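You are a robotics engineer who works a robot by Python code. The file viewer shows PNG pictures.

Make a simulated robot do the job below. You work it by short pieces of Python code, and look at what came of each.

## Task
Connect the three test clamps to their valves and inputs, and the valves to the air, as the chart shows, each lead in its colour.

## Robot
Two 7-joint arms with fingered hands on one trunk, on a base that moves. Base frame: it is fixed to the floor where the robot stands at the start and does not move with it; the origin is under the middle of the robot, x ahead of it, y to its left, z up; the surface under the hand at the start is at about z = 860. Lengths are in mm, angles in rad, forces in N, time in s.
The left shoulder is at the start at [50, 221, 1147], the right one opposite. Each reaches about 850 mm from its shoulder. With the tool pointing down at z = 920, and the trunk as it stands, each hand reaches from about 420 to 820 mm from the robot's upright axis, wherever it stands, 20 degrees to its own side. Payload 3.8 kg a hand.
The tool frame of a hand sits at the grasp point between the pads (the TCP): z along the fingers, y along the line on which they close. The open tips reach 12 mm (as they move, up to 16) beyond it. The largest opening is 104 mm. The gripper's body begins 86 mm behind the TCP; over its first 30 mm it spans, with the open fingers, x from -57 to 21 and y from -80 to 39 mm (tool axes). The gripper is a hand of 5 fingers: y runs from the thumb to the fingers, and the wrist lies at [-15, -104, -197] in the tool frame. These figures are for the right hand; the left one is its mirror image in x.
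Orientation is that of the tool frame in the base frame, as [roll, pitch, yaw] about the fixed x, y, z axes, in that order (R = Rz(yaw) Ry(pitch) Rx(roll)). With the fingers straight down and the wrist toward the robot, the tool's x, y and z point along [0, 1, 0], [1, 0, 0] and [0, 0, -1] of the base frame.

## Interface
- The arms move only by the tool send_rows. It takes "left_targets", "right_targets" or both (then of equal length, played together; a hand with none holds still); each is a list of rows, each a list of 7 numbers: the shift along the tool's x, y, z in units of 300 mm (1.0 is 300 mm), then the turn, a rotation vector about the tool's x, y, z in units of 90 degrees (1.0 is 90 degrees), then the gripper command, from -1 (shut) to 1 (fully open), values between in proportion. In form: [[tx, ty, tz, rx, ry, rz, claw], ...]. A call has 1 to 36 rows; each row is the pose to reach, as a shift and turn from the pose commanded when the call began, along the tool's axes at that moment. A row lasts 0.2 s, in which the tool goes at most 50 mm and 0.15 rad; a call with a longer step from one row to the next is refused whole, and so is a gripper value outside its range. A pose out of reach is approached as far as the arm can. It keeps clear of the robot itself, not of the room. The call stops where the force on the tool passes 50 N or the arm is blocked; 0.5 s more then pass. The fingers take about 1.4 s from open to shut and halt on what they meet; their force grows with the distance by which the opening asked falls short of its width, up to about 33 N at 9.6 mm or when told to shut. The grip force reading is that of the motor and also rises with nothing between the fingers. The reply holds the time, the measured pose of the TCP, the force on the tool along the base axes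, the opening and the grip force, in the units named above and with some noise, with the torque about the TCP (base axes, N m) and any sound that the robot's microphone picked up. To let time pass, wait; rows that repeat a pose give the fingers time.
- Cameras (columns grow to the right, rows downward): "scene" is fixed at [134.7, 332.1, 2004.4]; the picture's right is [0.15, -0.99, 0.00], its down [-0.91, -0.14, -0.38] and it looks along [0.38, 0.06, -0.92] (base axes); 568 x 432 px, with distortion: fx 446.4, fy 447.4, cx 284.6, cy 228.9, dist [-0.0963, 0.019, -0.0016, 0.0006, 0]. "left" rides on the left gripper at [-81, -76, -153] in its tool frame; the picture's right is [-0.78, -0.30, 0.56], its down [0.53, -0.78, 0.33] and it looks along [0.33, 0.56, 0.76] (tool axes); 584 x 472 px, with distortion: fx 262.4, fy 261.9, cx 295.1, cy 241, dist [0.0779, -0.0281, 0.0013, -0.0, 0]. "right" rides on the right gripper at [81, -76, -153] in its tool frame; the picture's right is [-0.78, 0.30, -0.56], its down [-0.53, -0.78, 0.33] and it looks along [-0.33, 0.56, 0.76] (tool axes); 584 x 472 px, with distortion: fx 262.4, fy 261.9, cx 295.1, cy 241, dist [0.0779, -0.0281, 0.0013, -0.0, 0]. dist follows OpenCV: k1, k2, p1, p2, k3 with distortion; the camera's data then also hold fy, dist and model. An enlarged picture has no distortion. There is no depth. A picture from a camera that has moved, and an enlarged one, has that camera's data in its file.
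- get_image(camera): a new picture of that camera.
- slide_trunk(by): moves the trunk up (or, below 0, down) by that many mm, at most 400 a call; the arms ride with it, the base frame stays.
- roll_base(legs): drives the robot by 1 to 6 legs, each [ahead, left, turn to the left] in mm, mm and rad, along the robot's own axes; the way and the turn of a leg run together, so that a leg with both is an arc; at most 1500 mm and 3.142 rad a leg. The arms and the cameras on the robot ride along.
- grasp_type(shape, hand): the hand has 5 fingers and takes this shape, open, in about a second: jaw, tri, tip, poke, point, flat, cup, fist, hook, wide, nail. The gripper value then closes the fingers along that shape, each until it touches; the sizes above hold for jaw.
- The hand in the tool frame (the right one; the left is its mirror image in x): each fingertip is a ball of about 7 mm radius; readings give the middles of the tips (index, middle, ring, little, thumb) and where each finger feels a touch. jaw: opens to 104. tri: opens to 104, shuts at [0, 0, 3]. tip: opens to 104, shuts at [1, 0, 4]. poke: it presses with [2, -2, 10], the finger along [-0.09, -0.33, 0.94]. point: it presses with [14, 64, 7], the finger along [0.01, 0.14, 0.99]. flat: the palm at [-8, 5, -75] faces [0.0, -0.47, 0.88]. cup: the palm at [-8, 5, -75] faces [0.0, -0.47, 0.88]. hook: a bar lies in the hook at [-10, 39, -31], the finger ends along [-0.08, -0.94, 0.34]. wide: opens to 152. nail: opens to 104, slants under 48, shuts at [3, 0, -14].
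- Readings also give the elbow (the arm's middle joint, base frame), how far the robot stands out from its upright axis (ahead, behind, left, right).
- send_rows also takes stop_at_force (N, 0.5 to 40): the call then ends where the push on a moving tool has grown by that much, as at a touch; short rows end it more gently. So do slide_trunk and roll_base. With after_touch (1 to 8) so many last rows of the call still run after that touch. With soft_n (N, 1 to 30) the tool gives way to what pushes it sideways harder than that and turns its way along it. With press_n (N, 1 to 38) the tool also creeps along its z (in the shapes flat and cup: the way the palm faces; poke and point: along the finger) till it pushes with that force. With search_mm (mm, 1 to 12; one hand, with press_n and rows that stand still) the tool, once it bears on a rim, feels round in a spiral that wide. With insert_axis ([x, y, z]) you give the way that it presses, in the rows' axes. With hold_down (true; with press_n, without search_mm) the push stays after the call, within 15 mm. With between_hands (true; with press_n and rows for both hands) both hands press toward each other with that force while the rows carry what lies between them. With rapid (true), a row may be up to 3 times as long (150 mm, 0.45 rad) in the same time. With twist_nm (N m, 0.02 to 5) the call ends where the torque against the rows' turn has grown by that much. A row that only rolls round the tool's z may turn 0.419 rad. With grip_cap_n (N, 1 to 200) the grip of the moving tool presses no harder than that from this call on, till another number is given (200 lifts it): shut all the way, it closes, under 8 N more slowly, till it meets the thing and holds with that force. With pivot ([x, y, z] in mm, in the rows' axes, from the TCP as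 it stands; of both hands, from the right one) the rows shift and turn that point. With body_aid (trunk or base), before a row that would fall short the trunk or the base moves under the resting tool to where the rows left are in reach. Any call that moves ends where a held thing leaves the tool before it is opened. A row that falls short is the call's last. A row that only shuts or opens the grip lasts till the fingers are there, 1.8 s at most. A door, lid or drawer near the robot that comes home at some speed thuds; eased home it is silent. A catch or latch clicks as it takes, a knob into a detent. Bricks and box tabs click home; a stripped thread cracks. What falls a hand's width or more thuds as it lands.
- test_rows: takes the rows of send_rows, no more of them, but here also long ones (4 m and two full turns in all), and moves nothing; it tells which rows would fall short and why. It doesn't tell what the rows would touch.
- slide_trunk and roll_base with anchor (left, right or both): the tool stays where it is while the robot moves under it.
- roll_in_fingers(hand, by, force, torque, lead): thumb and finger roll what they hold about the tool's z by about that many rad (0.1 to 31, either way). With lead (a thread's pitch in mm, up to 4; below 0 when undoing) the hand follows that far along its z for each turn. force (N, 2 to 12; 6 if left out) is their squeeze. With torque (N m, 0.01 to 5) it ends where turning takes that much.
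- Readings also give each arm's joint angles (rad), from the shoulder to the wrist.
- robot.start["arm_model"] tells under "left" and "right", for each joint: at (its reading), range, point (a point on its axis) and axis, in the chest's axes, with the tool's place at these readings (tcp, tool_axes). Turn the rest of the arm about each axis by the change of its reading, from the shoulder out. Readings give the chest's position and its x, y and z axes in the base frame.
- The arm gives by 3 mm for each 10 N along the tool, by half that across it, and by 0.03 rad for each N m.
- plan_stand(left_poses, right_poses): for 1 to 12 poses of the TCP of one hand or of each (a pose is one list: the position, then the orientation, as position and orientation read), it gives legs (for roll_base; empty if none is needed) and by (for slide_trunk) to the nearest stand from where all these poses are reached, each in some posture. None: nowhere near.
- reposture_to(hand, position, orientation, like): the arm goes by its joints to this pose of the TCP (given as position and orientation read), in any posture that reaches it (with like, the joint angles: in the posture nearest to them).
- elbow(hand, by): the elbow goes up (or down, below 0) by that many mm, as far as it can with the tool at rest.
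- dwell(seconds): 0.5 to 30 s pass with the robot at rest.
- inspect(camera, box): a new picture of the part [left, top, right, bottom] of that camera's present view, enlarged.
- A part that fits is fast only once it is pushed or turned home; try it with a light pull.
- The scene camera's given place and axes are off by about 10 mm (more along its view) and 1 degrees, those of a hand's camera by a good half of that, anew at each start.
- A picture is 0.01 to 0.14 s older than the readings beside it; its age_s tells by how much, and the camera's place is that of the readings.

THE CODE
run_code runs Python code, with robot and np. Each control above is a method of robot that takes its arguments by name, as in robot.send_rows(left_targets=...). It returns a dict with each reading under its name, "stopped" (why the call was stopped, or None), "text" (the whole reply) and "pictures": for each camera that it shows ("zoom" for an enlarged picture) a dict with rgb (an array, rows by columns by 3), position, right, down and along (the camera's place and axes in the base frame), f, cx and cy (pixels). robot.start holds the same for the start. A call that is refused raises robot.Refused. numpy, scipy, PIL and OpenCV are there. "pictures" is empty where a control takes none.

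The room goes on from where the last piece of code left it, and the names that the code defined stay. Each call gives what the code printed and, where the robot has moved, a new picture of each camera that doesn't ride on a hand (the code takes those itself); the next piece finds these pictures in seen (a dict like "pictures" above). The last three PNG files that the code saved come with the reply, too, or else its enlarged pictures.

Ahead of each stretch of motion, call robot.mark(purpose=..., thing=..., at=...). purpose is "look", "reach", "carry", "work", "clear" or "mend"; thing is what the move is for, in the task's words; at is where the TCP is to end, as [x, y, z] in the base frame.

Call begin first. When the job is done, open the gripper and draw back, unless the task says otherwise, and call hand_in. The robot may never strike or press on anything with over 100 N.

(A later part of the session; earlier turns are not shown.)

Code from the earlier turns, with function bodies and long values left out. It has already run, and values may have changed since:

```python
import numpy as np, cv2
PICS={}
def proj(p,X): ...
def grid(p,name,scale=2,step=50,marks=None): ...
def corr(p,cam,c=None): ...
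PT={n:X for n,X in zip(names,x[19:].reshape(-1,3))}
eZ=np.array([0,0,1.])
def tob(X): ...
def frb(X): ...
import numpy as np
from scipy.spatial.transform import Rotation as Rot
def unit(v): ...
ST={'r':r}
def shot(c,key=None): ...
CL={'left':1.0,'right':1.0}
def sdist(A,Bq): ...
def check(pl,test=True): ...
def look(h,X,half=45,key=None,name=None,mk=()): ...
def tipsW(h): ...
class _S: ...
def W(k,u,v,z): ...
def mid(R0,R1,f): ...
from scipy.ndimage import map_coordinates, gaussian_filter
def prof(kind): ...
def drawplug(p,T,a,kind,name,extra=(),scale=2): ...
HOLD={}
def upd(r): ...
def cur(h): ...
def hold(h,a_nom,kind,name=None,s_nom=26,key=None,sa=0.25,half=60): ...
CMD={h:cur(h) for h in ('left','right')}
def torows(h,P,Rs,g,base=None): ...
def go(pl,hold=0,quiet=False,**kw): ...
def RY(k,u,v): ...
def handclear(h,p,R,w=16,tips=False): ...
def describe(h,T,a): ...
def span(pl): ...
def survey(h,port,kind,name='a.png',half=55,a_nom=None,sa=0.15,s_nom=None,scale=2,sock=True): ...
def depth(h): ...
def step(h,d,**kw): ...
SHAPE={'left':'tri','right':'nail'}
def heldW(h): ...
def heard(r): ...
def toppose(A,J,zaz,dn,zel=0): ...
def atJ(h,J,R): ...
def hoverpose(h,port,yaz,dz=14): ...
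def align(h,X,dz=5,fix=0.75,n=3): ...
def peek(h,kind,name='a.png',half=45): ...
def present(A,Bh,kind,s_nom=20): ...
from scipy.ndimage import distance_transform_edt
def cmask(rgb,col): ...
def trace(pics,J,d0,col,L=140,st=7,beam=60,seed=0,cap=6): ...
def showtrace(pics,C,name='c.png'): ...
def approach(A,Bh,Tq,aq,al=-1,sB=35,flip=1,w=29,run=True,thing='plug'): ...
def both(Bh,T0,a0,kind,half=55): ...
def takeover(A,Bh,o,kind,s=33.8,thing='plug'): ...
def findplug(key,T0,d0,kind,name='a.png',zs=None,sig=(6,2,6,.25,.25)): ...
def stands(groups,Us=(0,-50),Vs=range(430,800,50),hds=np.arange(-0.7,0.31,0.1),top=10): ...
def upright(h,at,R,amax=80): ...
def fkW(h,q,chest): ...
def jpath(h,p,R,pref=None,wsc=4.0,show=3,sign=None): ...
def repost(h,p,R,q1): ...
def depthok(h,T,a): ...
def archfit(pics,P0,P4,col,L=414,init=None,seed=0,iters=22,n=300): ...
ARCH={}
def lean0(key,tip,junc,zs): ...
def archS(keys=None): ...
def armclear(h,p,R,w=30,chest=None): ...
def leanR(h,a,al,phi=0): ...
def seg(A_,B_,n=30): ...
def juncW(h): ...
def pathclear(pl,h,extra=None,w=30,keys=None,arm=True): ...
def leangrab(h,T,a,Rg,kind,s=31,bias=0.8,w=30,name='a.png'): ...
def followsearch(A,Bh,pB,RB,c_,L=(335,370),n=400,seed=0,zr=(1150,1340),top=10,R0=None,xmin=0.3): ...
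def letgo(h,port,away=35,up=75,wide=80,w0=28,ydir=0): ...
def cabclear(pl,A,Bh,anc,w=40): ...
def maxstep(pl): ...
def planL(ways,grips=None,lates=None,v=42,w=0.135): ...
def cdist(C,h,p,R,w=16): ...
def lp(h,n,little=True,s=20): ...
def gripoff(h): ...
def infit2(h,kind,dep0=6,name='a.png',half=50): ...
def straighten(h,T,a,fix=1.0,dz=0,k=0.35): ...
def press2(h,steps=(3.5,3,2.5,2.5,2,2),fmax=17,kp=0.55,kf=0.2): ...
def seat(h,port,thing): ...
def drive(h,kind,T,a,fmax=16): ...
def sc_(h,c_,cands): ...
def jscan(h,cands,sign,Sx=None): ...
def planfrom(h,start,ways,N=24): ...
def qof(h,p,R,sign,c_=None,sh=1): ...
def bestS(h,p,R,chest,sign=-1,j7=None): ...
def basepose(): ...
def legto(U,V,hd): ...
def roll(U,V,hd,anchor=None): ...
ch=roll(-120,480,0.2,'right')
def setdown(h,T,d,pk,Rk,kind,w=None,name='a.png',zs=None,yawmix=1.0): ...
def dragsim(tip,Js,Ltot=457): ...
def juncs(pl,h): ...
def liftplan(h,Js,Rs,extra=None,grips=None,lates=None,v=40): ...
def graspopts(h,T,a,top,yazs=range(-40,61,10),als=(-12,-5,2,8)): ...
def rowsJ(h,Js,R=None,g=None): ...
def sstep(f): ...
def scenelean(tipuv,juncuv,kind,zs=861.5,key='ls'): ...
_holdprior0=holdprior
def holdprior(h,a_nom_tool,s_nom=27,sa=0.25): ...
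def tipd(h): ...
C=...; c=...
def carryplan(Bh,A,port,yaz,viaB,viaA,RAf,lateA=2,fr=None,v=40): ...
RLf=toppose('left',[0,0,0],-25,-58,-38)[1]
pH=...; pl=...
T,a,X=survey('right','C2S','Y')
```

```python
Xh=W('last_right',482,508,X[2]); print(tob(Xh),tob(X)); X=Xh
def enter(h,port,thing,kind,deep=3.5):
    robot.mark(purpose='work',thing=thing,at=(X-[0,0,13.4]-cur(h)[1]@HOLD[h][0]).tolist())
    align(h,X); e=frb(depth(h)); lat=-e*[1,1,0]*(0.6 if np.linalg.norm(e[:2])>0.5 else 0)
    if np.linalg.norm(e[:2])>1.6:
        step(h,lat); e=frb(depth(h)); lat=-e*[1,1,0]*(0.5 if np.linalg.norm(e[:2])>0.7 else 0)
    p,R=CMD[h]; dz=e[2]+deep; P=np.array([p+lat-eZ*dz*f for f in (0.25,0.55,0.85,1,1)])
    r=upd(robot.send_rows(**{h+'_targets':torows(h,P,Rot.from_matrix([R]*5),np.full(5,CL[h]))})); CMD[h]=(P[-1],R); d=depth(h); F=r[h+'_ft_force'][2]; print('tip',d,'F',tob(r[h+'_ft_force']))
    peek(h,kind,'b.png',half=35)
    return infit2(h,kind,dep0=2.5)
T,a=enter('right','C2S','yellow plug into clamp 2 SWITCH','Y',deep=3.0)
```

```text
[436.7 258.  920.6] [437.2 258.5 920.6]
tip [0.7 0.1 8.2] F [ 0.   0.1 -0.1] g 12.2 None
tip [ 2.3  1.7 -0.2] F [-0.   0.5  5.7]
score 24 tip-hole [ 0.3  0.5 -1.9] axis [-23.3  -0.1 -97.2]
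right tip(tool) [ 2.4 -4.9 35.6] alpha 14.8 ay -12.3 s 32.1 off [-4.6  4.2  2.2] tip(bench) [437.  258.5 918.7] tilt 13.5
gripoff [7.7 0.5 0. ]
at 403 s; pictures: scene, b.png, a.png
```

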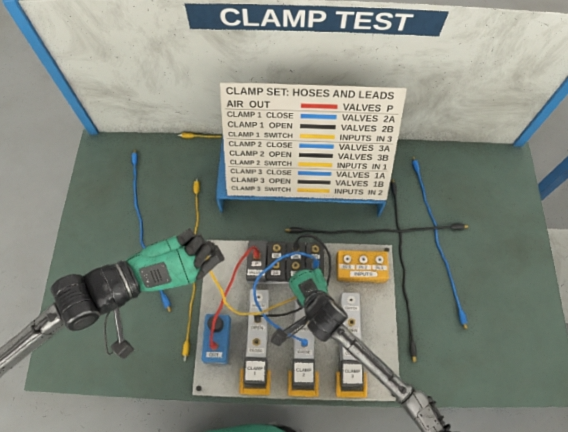

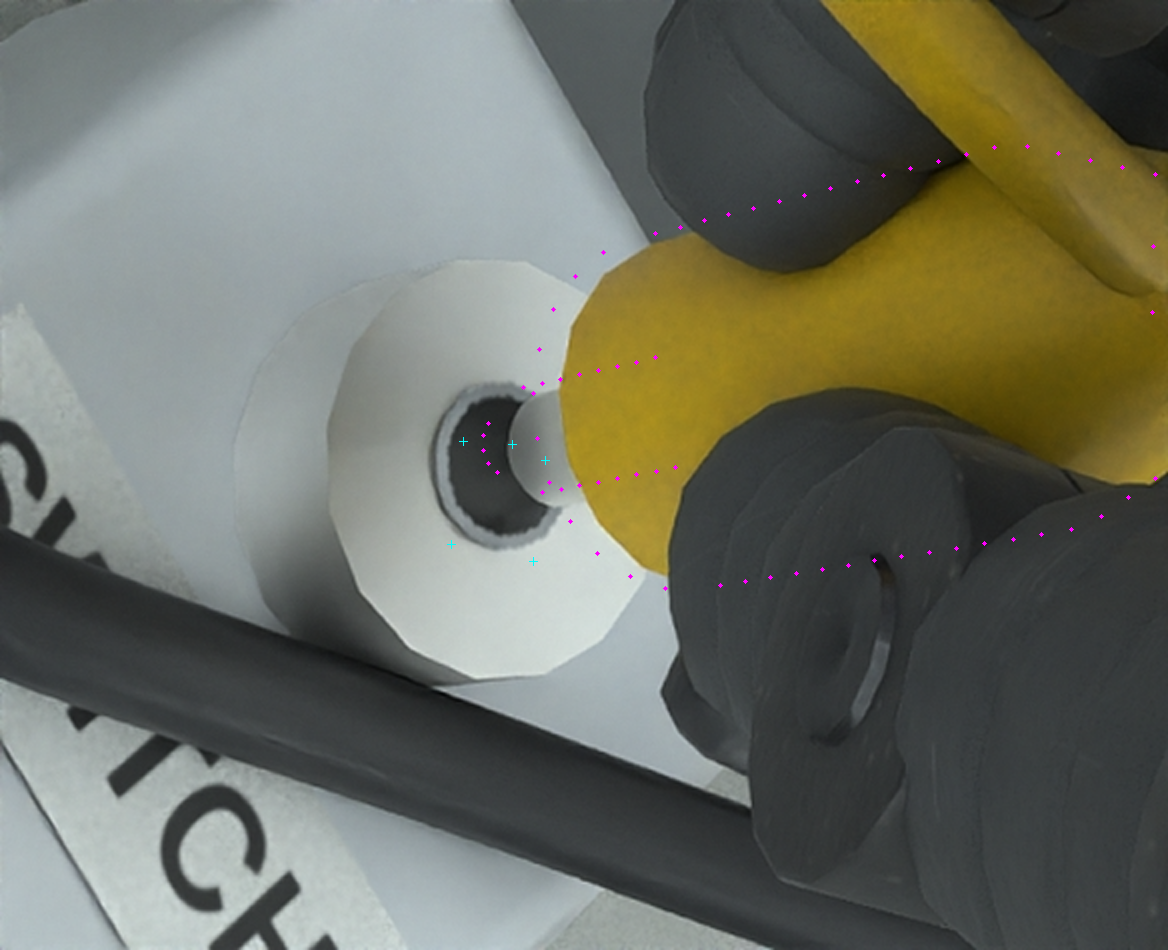

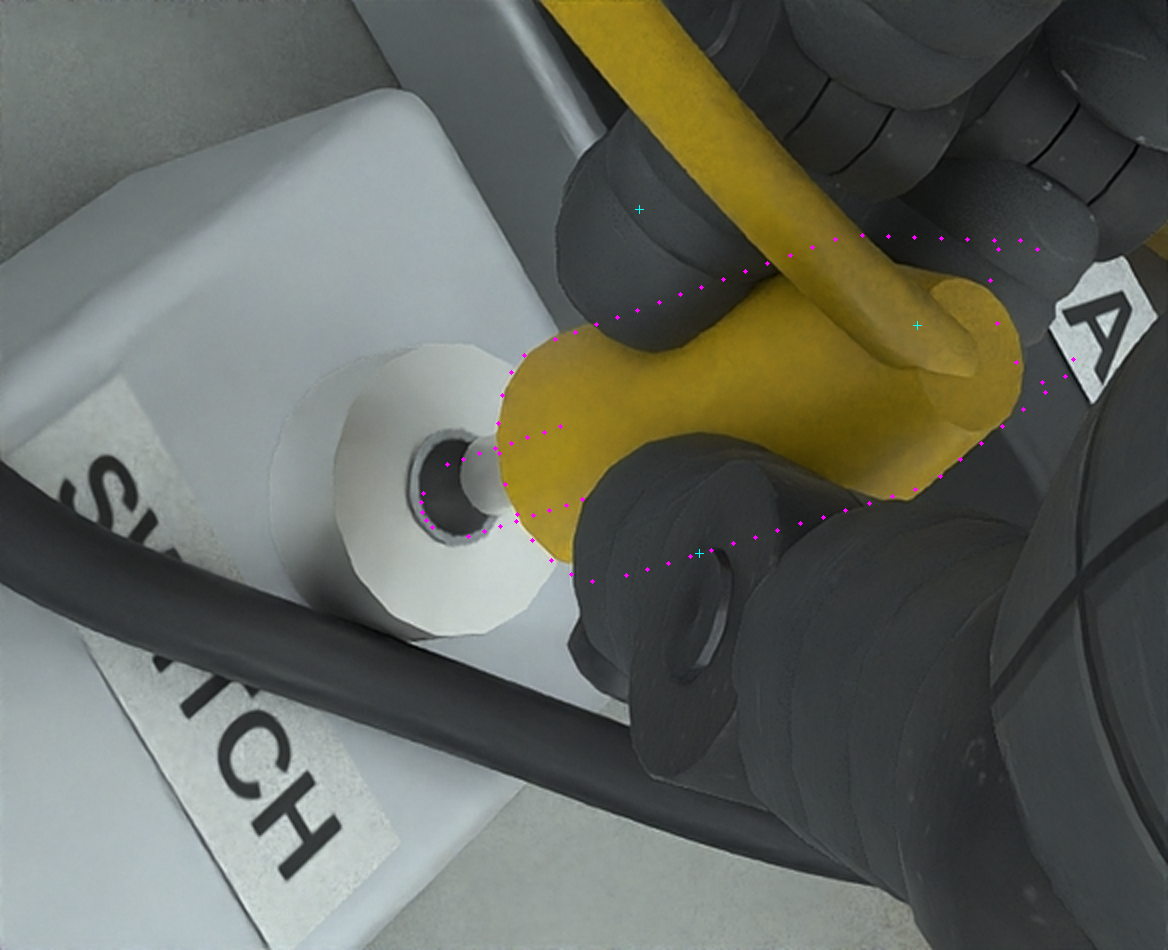

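```python
def shiftdown(h,e,up=3.0,down=4.0):
    p,R=CMD[h]; P=np.array([p+eZ*up+e*0.3,p+eZ*up+e,p+eZ*up+e,p+e+eZ*(up-down*0.6),p+e+eZ*(up-down),p+e+eZ*(up-down)])
    r=upd(robot.send_rows(**{h+'_targets':torows(h,P,Rot.from_matrix([R]*len(P)),np.full(len(P),CL[h]))})); CMD[h]=(P[-1],R); print('tip',depth(h),'F',tob(r[h+'_ft_force']),heard(r))
e=W('i1',455,487,X[2])-W('i1',495,476,X[2]); print(tob(e))
hold('right',unit(np.array([np.sin(np.radians(7.7)),0,1])),'Y',None,s_nom=30.5)
shiftdown('right',e,up=3.0,down=3.0)
peek('right','Y','b.png',half=35)
```

```text
[-3.2  1.3  0. ]
score 21 right tip(tool) [ 4.6 -6.9 29.9] alpha 14.3 ay -11.7 s 27.7 off [-1.   1.   0.5] tip(bench) [433.8 260.3 923.9] tilt 12.8
tip [-6.1  3.3  1. ] F [ 2.6 -0.5  1.5] []
at 404 s; pictures: scene, b.png
```

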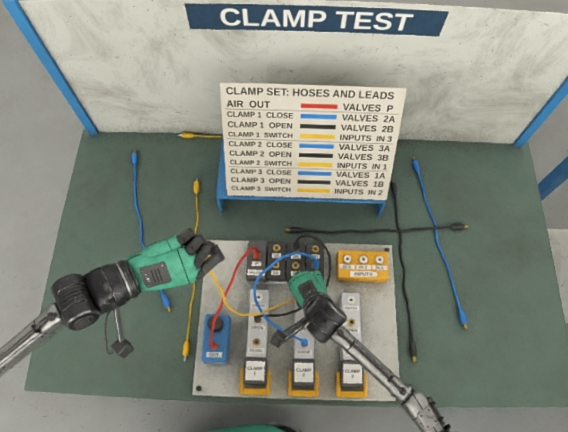

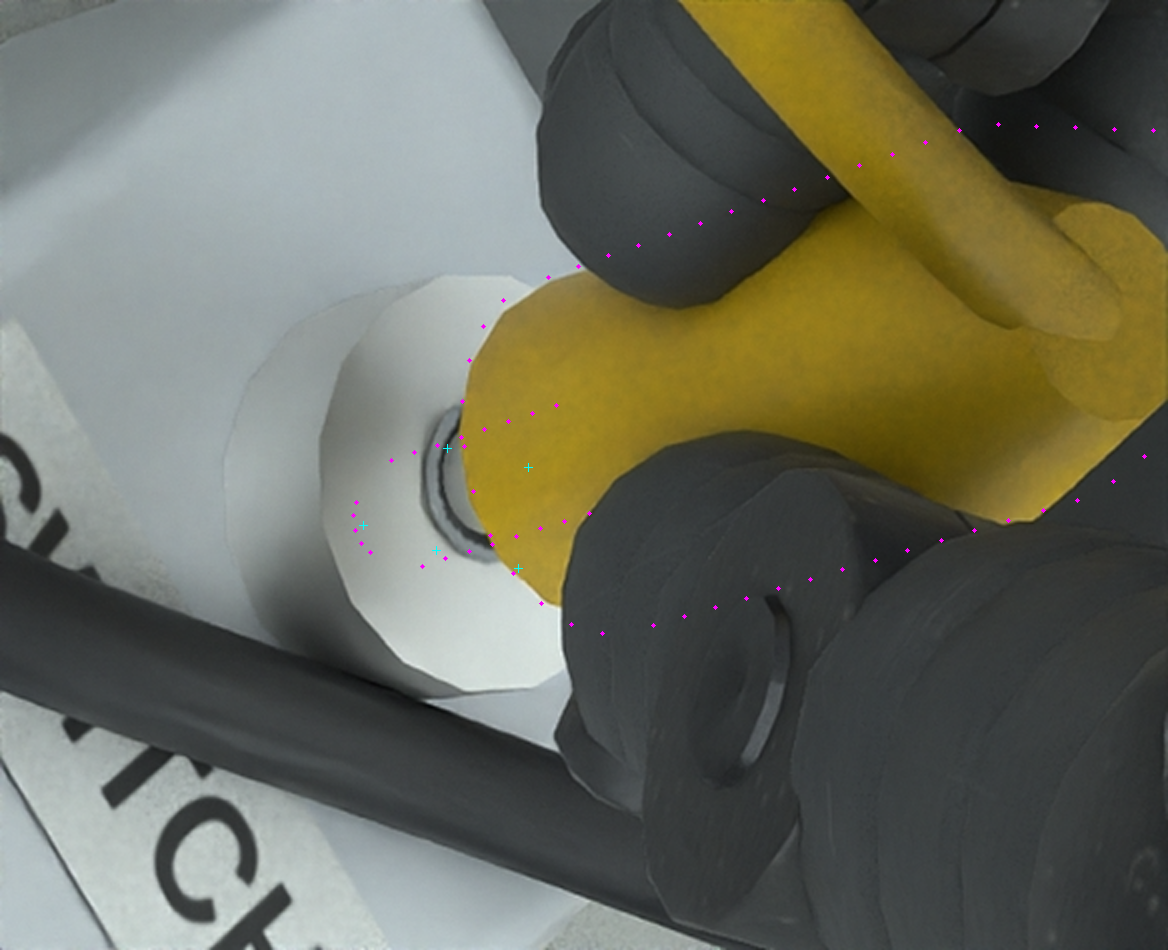

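```python
def cem(score,T0,a0,sig,seed=0,iters=16,n=200):
    rng=np.random.default_rng(seed); e1=unit(np.cross(a0,[0.3,1,0.2])); e2=np.cross(a0,e1); c0=T0-a0*28
    def mk(x): a=unit(a0+e1*x[3]+e2*x[4]); return c0+e1*x[0]+e2*x[1]+a0*x[2]+a*28,a
    mu=np.zeros(5); Cv=np.diag(np.array(sig,float)**2)
    for i in range(iters):
        Xs=rng.multivariate_normal(mu,Cv,n); sg=max(1.0,5*0.8**i); S=np.array([score(*mk(x),sg) for x in Xs]); E=Xs[np.argsort(-S)[:n//7]]; Cv=0.35*Cv+0.8*np.cov(E.T); mu=E.mean(0)
    T,a=mk(mu); return T,a,score(T,a,1.0)
print(prof('Y'),prof('K'))
def bodypts(T,a,kind):
    e1=unit(np.cross(a,[0.3,1,0.2])); e2=np.cross(a,e1); t=np.linspace(0,2*np.pi,24,endpoint=False); c=np.outer(np.cos(t),e1)+np.outer(np.sin(t),e2)
    return np.concatenate([T-a*s+c*r for s,r in BODY[kind]])
```

```text
[(1.5, 2.5), (13.3, 2.5), None, (13.5, 8), (39, 8), (50, 4.4)] [(1.5, 4.0), (13.3, 4.0), None, (13.5, 8), (39, 8), (50, 4.4)]
at 404 s; pictures: none, as the robot has not moved
```

```python
BODY={k:[(13.5,8),(39,8),(50,4.4)] for k in 'YK'}
def regscore(z,col,kind):
    q=corr(z,z['cam']); rgb=cv2.GaussianBlur(np.ascontiguousarray(z['rgb']),(0,0),1.0); hsv=cv2.cvtColor(rgb,cv2.COLOR_RGB2HSV).astype(int); H,S,V=hsv[...,0],hsv[...,1],hsv[...,2]
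    m={'Y':(H>17)&(H<33)&(S>150)&(V>28),'B':(H>98)&(H<116)&(S>135)&(V>35)}[col].astype(np.uint8)
    m=cv2.morphologyEx(m,cv2.MORPH_OPEN,np.ones((3,3),np.uint8)); n,lab,st,_=cv2.connectedComponentsWithStats(m); m=(lab==1+st[1:,4].argmax()).astype(np.uint8)
    cs=max(cv2.findContours(m,cv2.RETR_EXTERNAL,cv2.CHAIN_APPROX_NONE)[0],key=len)[::4,0].astype(float)
    dark=(V<105)&(S<60)&(m==0); bg=(m==0)&~dark; Db=distance_transform_edt(bg); Hh,Ww=m.shape
    def f(T,a,sg):
        uv=proj(q,bodypts(T,a,kind)).astype(np.float32); hl=cv2.convexHull(uv)[:,0].astype(float); e=np.roll(hl,-1,0)-hl; L=np.linalg.norm(e,axis=1); ok=L>1e-6; nn=np.c_[e[ok,1],-e[ok,0]]/L[ok,None]
        if ((hl.mean(0)-hl[ok])*nn).sum()>0: nn=-nn
        d=(cs@nn.T-(hl[ok]*nn).sum(1)).max(1)+0.5
        s=np.exp(-d*d/(2*(1.3*sg)**2)).sum()-0.8*np.clip((d-sg)/(4*sg+2),0,1).sum()
        cum=np.r_[0,np.cumsum(L)]; t=np.linspace(0,cum[-1],120,endpoint=False); hp=np.c_[np.interp(t,cum,np.r_[hl[:,0],hl[0,0]]),np.interp(t,cum,np.r_[hl[:,1],hl[0,1]])]
        v=map_coordinates(Db,hp.T[::-1],order=1,mode='nearest'); return (s-np.clip((v-sg)/(4*sg+2),0,1).sum()*cum[-1]/120/4)*0.25
    return f
def fitreg(zs,T0,a0,kind,col,prior,sig=(2,2,3,.12,.12),seeds=2):
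    fs=[regscore(z,col,kind) for z in zs]; sc=lambda T,a,sg: sum(f(T,a,sg) for f in fs)-0.5*np.sum(np.square(prior(T,a)))
    return max([cem(sc,T0,a0,sig,s_) for s_ in range(seeds)],key=lambda x:x[2])
def infit3(h,kind,col,dep0=4,name='a.png',half=50,sdep=3):
    global X
    z=look(h,X+[0,0,18],half,'i1'); p,R=cur(h); tw=tipsW(h)[[0,1,4]]; tc=ST['r'].get(h+'_touch') or [None]*5
    def prior(T,a):
        k=(T[2]-X[2]+1.5)/a[2]; c=T-a*k-X; v=tw-T; d=np.linalg.norm(v-np.outer(v@a,a),axis=1)
        return [c[0]/1.0,c[1]/1.0,(X[2]-T[2]-dep0)/sdep,(d[0]-13.5)/1.2,(d[2]-12)/1.2]+([(d[1]-13.5)/1.2] if tc[1] is not None else [])
    T,a,sc=fitreg([z],X-eZ*dep0,-eZ,kind,col,prior)
    print('score %.0f'%sc,'tip-hole',tob(T-X),'axis',tob(a*100)); HOLD[h]=describe(h,T,a); drawplug(z,T,a,kind,name,list(tw)+[X]); print('gripoff',tob(gripoff(h)),tipd(h)); return T,a
import time; t0=time.time(); T,a=infit3('right','Y','Y',3); print(time.time()-t0)
```

```text
score -6 tip-hole [ 1.5  0.5 -2.6] axis [  6.4  -8.5 -99.4]
right tip(tool) [-0.8 -1.4 34.4] alpha 2.4 ay 0.7 s 30.9 off [-1.6  1.1  0.1] tip(bench) [438.2 258.5 917.9] tilt 6.1
gripoff [-0.5  3.1  0. ] [12.7 14.  11.7]
13.316317319869995
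at 404 s; pictures: a.png
```

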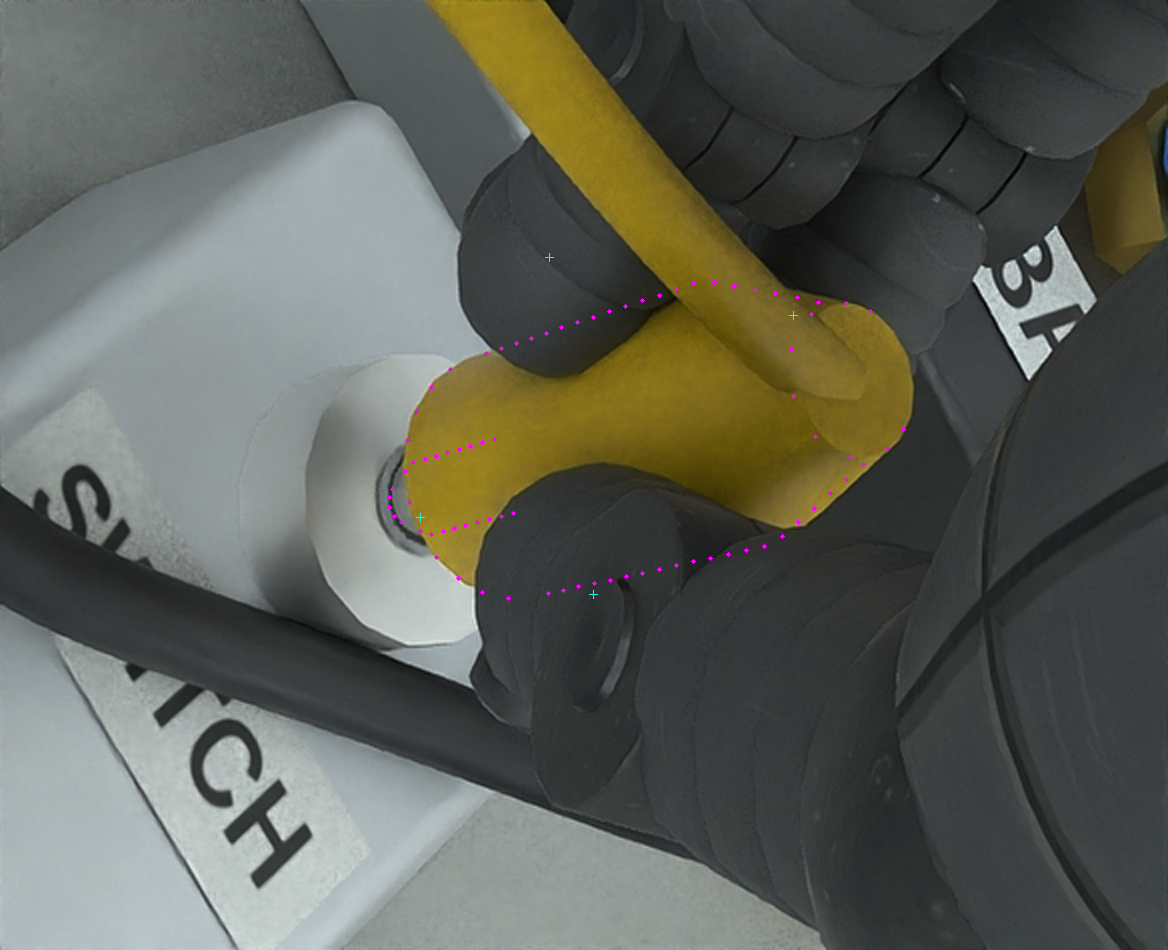

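```python
X=X+(T-X)*[1,1,0]*0.7
straighten('right',T,a,0.9,k=0.25)
print(press2('right',steps=(3,3,3,2.5,2.5,2,2),fmax=14))
T,a=infit3('right','Y','Y',11)
```

```text
tip [ 0.6 -0.7 -3.6] F [ 1.3 -0.5 -0.6] g 18.3 None []
tip [ 1.8  1.3 -2.8] grip [1.5 1.4] F [ 0.9 -1.5  4.3] g 17.7 None []
tip [ 0.8 -0.1 -4.2] grip [ 0.3 -0. ] F [ 0.5 -0.2  9.5] g 18.3 None []
tip [ 1.   0.2 -6. ] grip [0.4 0.3] F [ 0.9 -0.5 13. ] g 18.1 None []
tip [ 1.5  0.4 -6.4] grip [0.8 0.5] F [ 1.2  0.1 14.9] g 17.9 None []
False
score -24 tip-hole [-1.1 -0.9 -6.6] axis [-22.   -7.8 -97.2]
right tip(tool) [-0.7 -4.3 34.7] alpha 5.0 ay -13.6 s 31.8 off [-3.8  3.4  1.2] tip(bench) [436.7 257.5 914. ] tilt 13.5
gripoff [5.9 1.6 0. ] [12.6 12.4 12. ]
at 409 s; pictures: scene, a.png
```

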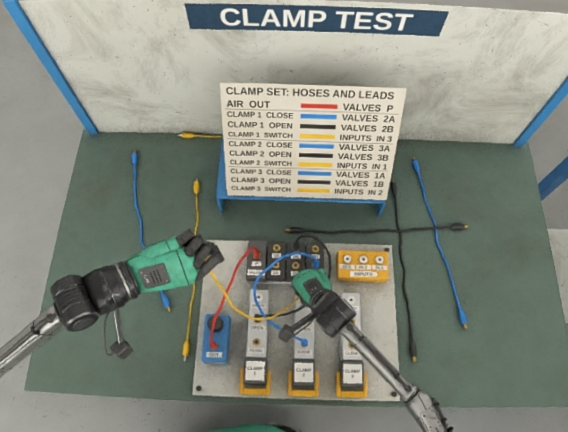

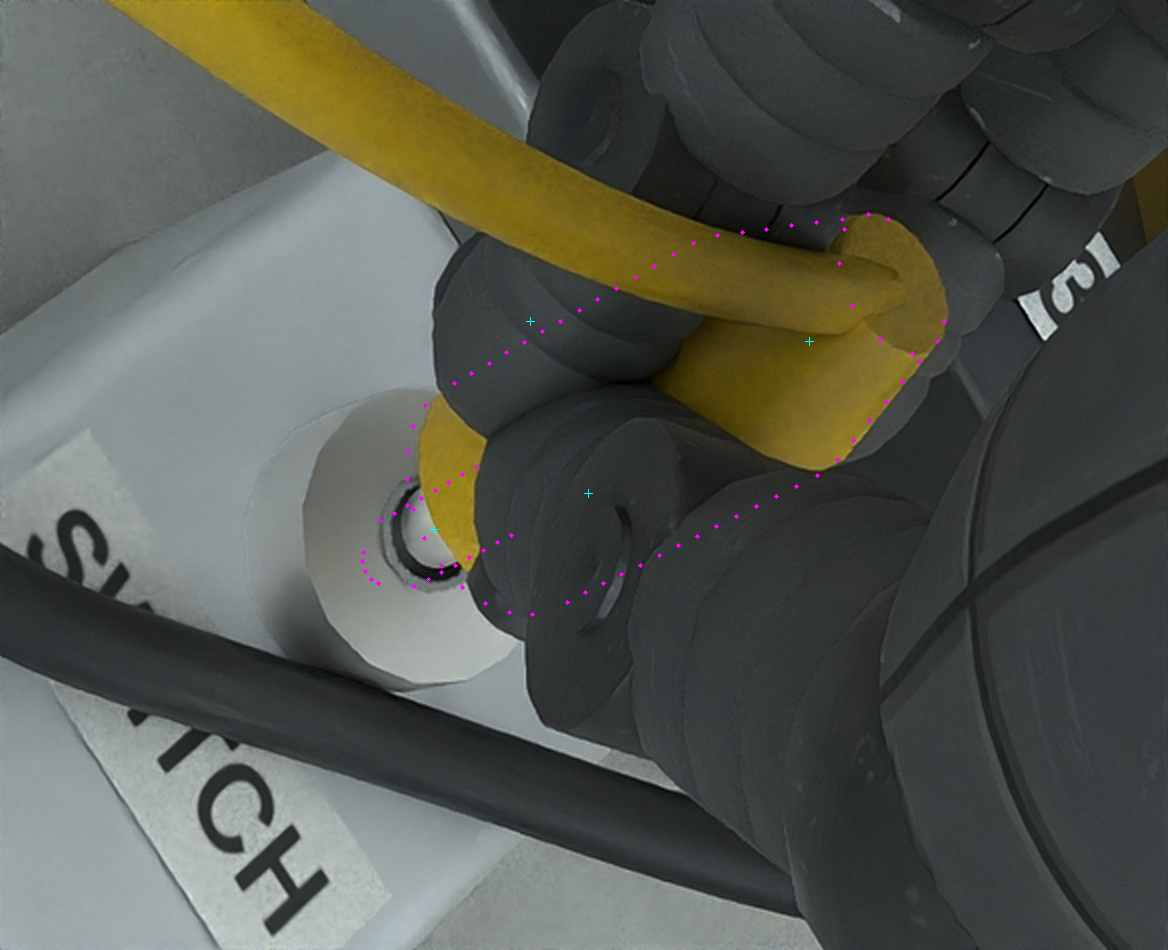

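```python
print(ST['r']['right_fingertips'],ST['r'].get('right_touch'),ST['r']['right_width'],tob(CMD['right'][0]-cur('right')[0]))
grid(shot('left','l'),'c.png')
z=PICS['i1']; print(tob(W('i1',432,533,X[2])),tob(X))
J_,e_=None,None
o,dv=RY('i1',890,283); Xh=W('i1',432,533,X[2])
for dep in (3,5,7):
    b=dv@(o-Xh); L=50-dep; t=-b-np.sqrt(b*b-((o-Xh)@(o-Xh)-L*L)); J=o+dv*t; a_=unit(Xh-J); T_=J+a_*50; print(dep,tob(a_*100)); describe('right',T_,a_)
    if dep==5: drawplug(z,T_,a_,'Y','a.png')
    if dep==3: drawplug(z,T_,a_,'Y','b.png')
```

```text
[[9.0, 1.4, 2.6], [-11.8, 12.1, 6.0], [-25.4, -3.0, -66.2], [-37.5, -5.8, -70.4], [2.2, -7.1, 1.1]] [[5.1, 2.0, 3.5], [-9.0, 9.8, 4.6], None, None, [1.1, -3.2, 2.4]] 2.7 [ -3.5  -2.2 -11.3]
[437.4 258.2 920.6] [437.8 258.4 920.6]
3 [-13.6  -9.7 -98.6]
right tip(tool) [-0.7 -3.7 31. ] alpha 1.8 ay -9.7 s 28.5 off [-2.   1.3  0.3] tip(bench) [437.  257.9 917.6] tilt 9.6
5 [-18.6  -8.6 -97.9]
right tip(tool) [-0.5 -4.3 32.9] alpha 3.7 ay -12.0 s 30.3 off [-2.8  2.2  0.7] tip(bench) [436.5 257.8 915.7] tilt 11.8
7 [-24.3  -7.3 -96.7]
right tip(tool) [-0.1 -5.  34.8] alpha 5.9 ay -14.6 s 32.0 off [-3.7  3.3  1.3] tip(bench) [435.7 257.7 913.8] tilt 14.7
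at 409 s; pictures: c.png, b.png, a.png
```

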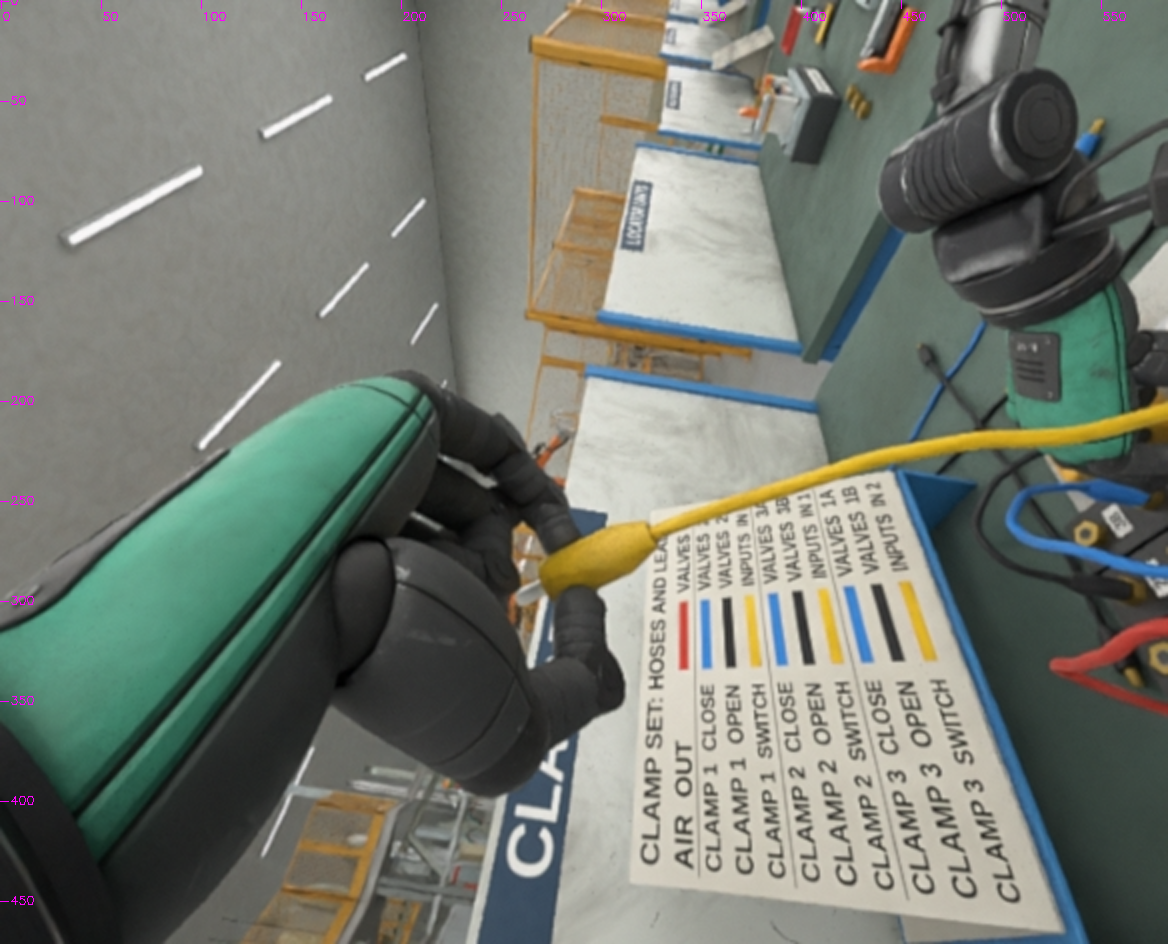

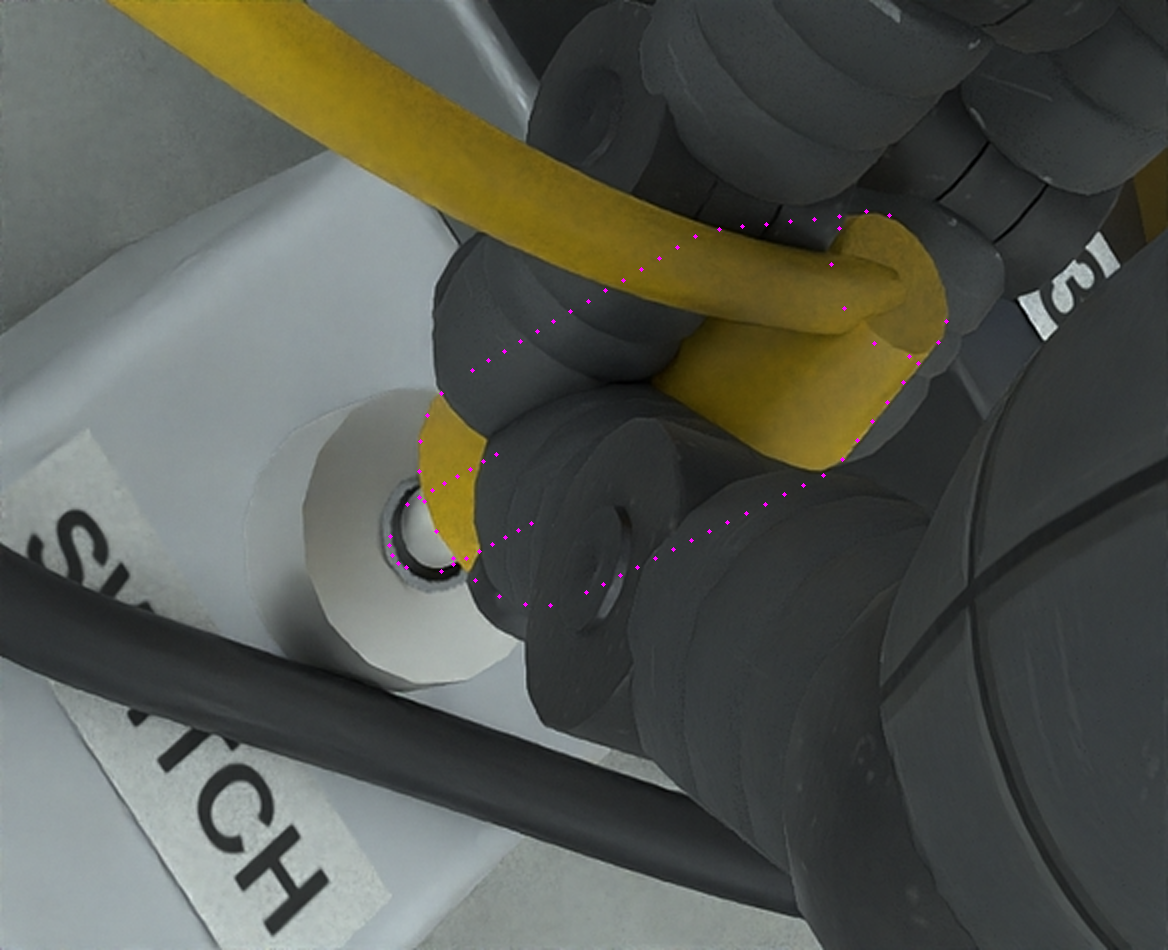

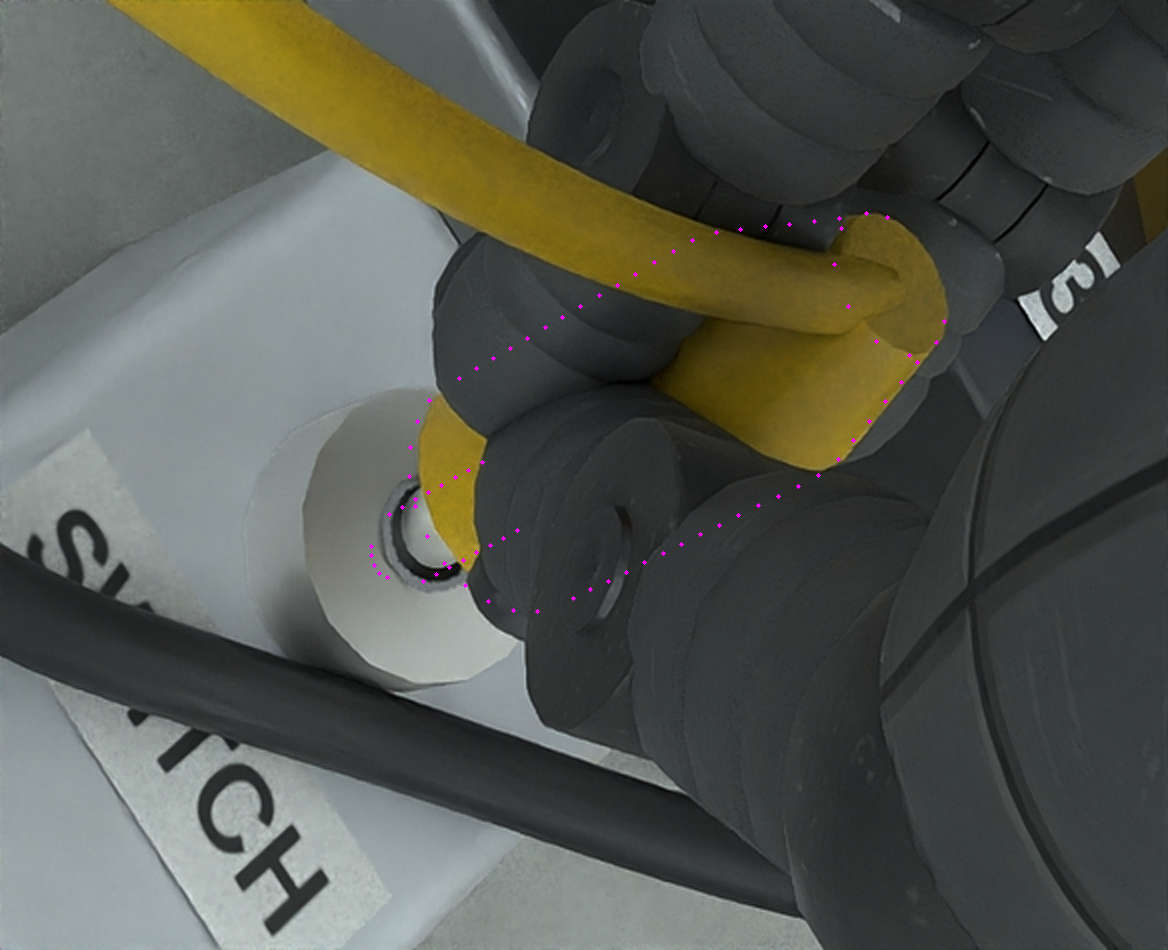

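```python
def circum(h):
    t=np.array(ST['r'][h+'_fingertips'])[[0,1,4]]; A=2*(t[1:,:2]-t[0,:2]); b=(t[1:,:2]**2).sum(1)-(t[0,:2]**2).sum(); c=np.linalg.solve(A,b); return np.r_[c,t[:,2].mean()],np.linalg.norm(t[0,:2]-c)
def gripW(h): p,R=cur(h); return p+R@circum(h)[0]
print(circum('right'),tob(gripW('right')-X))
robot.mark(purpose='mend',thing='yellow plug, tilted in clamp 2 SWITCH',at=(cur('right')[0]+frb([-5,-2,1])).tolist())
step('right',frb([-3.3,-0.8,7.0]))
print(circum('right'),tob(gripW('right')-X),ST['r']['right_fingertips'])
z=look('right',X+[0,0,18],50,'i1'); grid(z,'a.png')
```

```text
(array([-2.9,  3.9,  3.2]), np.float64(12.121795747482267)) [ 6.3  2.5 24.9]
tip [-5.4 -3.4 -4.7] F [ 3.7 -0.4  2.6] g 17.7 None [] [[6.1, 1.4, 3.7], [-8.4, 9.9, 5.5], [0.8, -2.8, 1.7]]
(array([-2.9,  3.9,  3.2]), np.float64(12.121795747482267)) [ 2.2  0.  26.8] [[9.0, 1.4, 2.6], [-11.8, 12.1, 6.0], [-25.4, -3.0, -66.2], [-37.5, -5.8, -70.4], [2.2, -7.1, 1.1]]
at 410 s; pictures: scene, a.png
```

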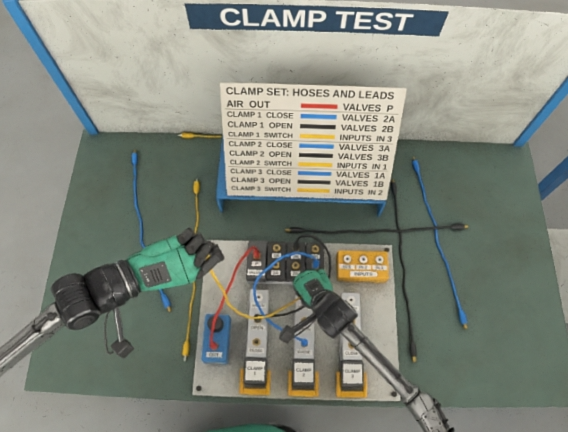

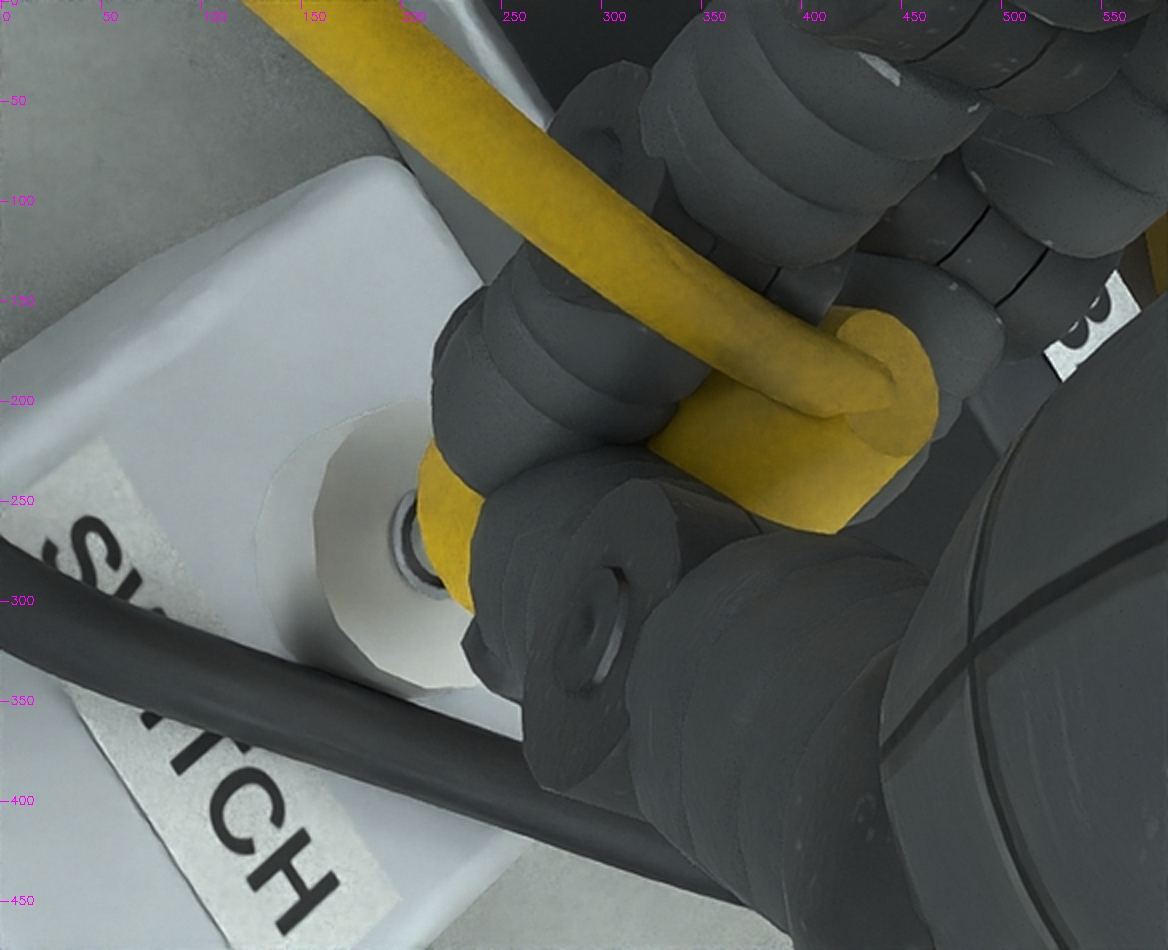

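```python
def tiltfrom(h,kind,hole,junc,dep,name='b.png',key='i1'):
    o,dv=RY(key,*junc); Xh=W(key,*hole,X[2]); b=dv@(o-Xh); L=50-dep; t=-b-np.sqrt(b*b-((o-Xh)@(o-Xh)-L*L)); J=o+dv*t; a_=unit(Xh-J); T_=J+a_*50
    print('hole',tob(Xh-X),'axis',tob(a_*100)); HOLD[h]=describe(h,T_,a_); drawplug(PICS[key],T_,a_,kind,name); return T_,a_,Xh
def turnabout(h,rv,piv,d=np.zeros(3)):
    p,R=CMD[h]; P=[];Rs=[]
    for f in (0.5,1,1):
        Qf=Rot.from_rotvec(rv*f); P.append(piv+Qf.apply(p-piv)+f*d); Rs.append(Qf.as_matrix()@R)
    r=upd(robot.send_rows(**{h+'_targets':torows(h,np.array(P),Rot.from_matrix(Rs),np.full(3,CL[h]))})); CMD[h]=(P[-1],Rs[-1]); print('grip',tob(gripW(h)-X),'F',tob(r[h+'_ft_force']),heard(r))
def press3(h,steps,fmax=14,kp=0.8,goal=np.zeros(3),ff=np.zeros(3)):
    for dz in steps:
        g=(gripW(h)-X-goal)*[1,1,0]; lat=-g*kp*(np.linalg.norm(g)>0.5)+ff*dz
        p,R=CMD[h]; P=p+np.outer([0.6,1],lat-eZ*dz); r=upd(robot.send_rows(**{h+'_targets':torows(h,P,Rot.from_matrix([R]*2),np.full(2,CL[h]))})); CMD[h]=(P[-1],R)
        print('grip',tob(gripW(h)-X),circum(h)[0][:2],'F',tob(r[h+'_ft_force']),'g',r[h+'_grip_force'],r['stopped'],heard(r))
        if heard(r): return True
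        if r[h+'_ft_force'][2]>fmax or r['stopped']: return False
    return False
T,a,Xh=tiltfrom('right','Y',(440,545),(885,381),4.0)
turnabout('right',unit(np.cross(a,-eZ))*np.radians(6.5),X)
robot.mark(purpose='work',thing='yellow plug into clamp 2 SWITCH',at=(cur('right')[0]-[0,0,9]).tolist())
ok=press3('right',(2.5,2.5,2),fmax=11,ff=frb([-0.25,-0.15,0]))
z=look('right',X+[0,0,18],50,'i1'); grid(z,'a.png')
```

```text
hole [-0.7 -0.8  0. ] axis [ -6.6  -1.7 -99.8]
right tip(tool) [-0.6  0.8 33.9] alpha 3.9 ay -3.7 s 31.0 off [-3.1  3.   0.4] tip(bench) [436.8 257.5 916.6] tilt 3.9
grip [-0.4  0.7 25.3] F [3.7 0.7 3.1] []
grip [-0.9  0.5 24.3] [-2.9  3.9] F [ 3.7 -0.1  5. ] g 18.1 None []
grip [-0.3  1.5 23.8] [-2.9  3.9] F [2.9 0.4 8.6] g 17.8 None []
grip [-1.6 -1.8 23.7] [-2.9  3.9] F [1.3 4.2 9.6] g 18.1 None []
at 413 s; pictures: scene, b.png, a.png
```

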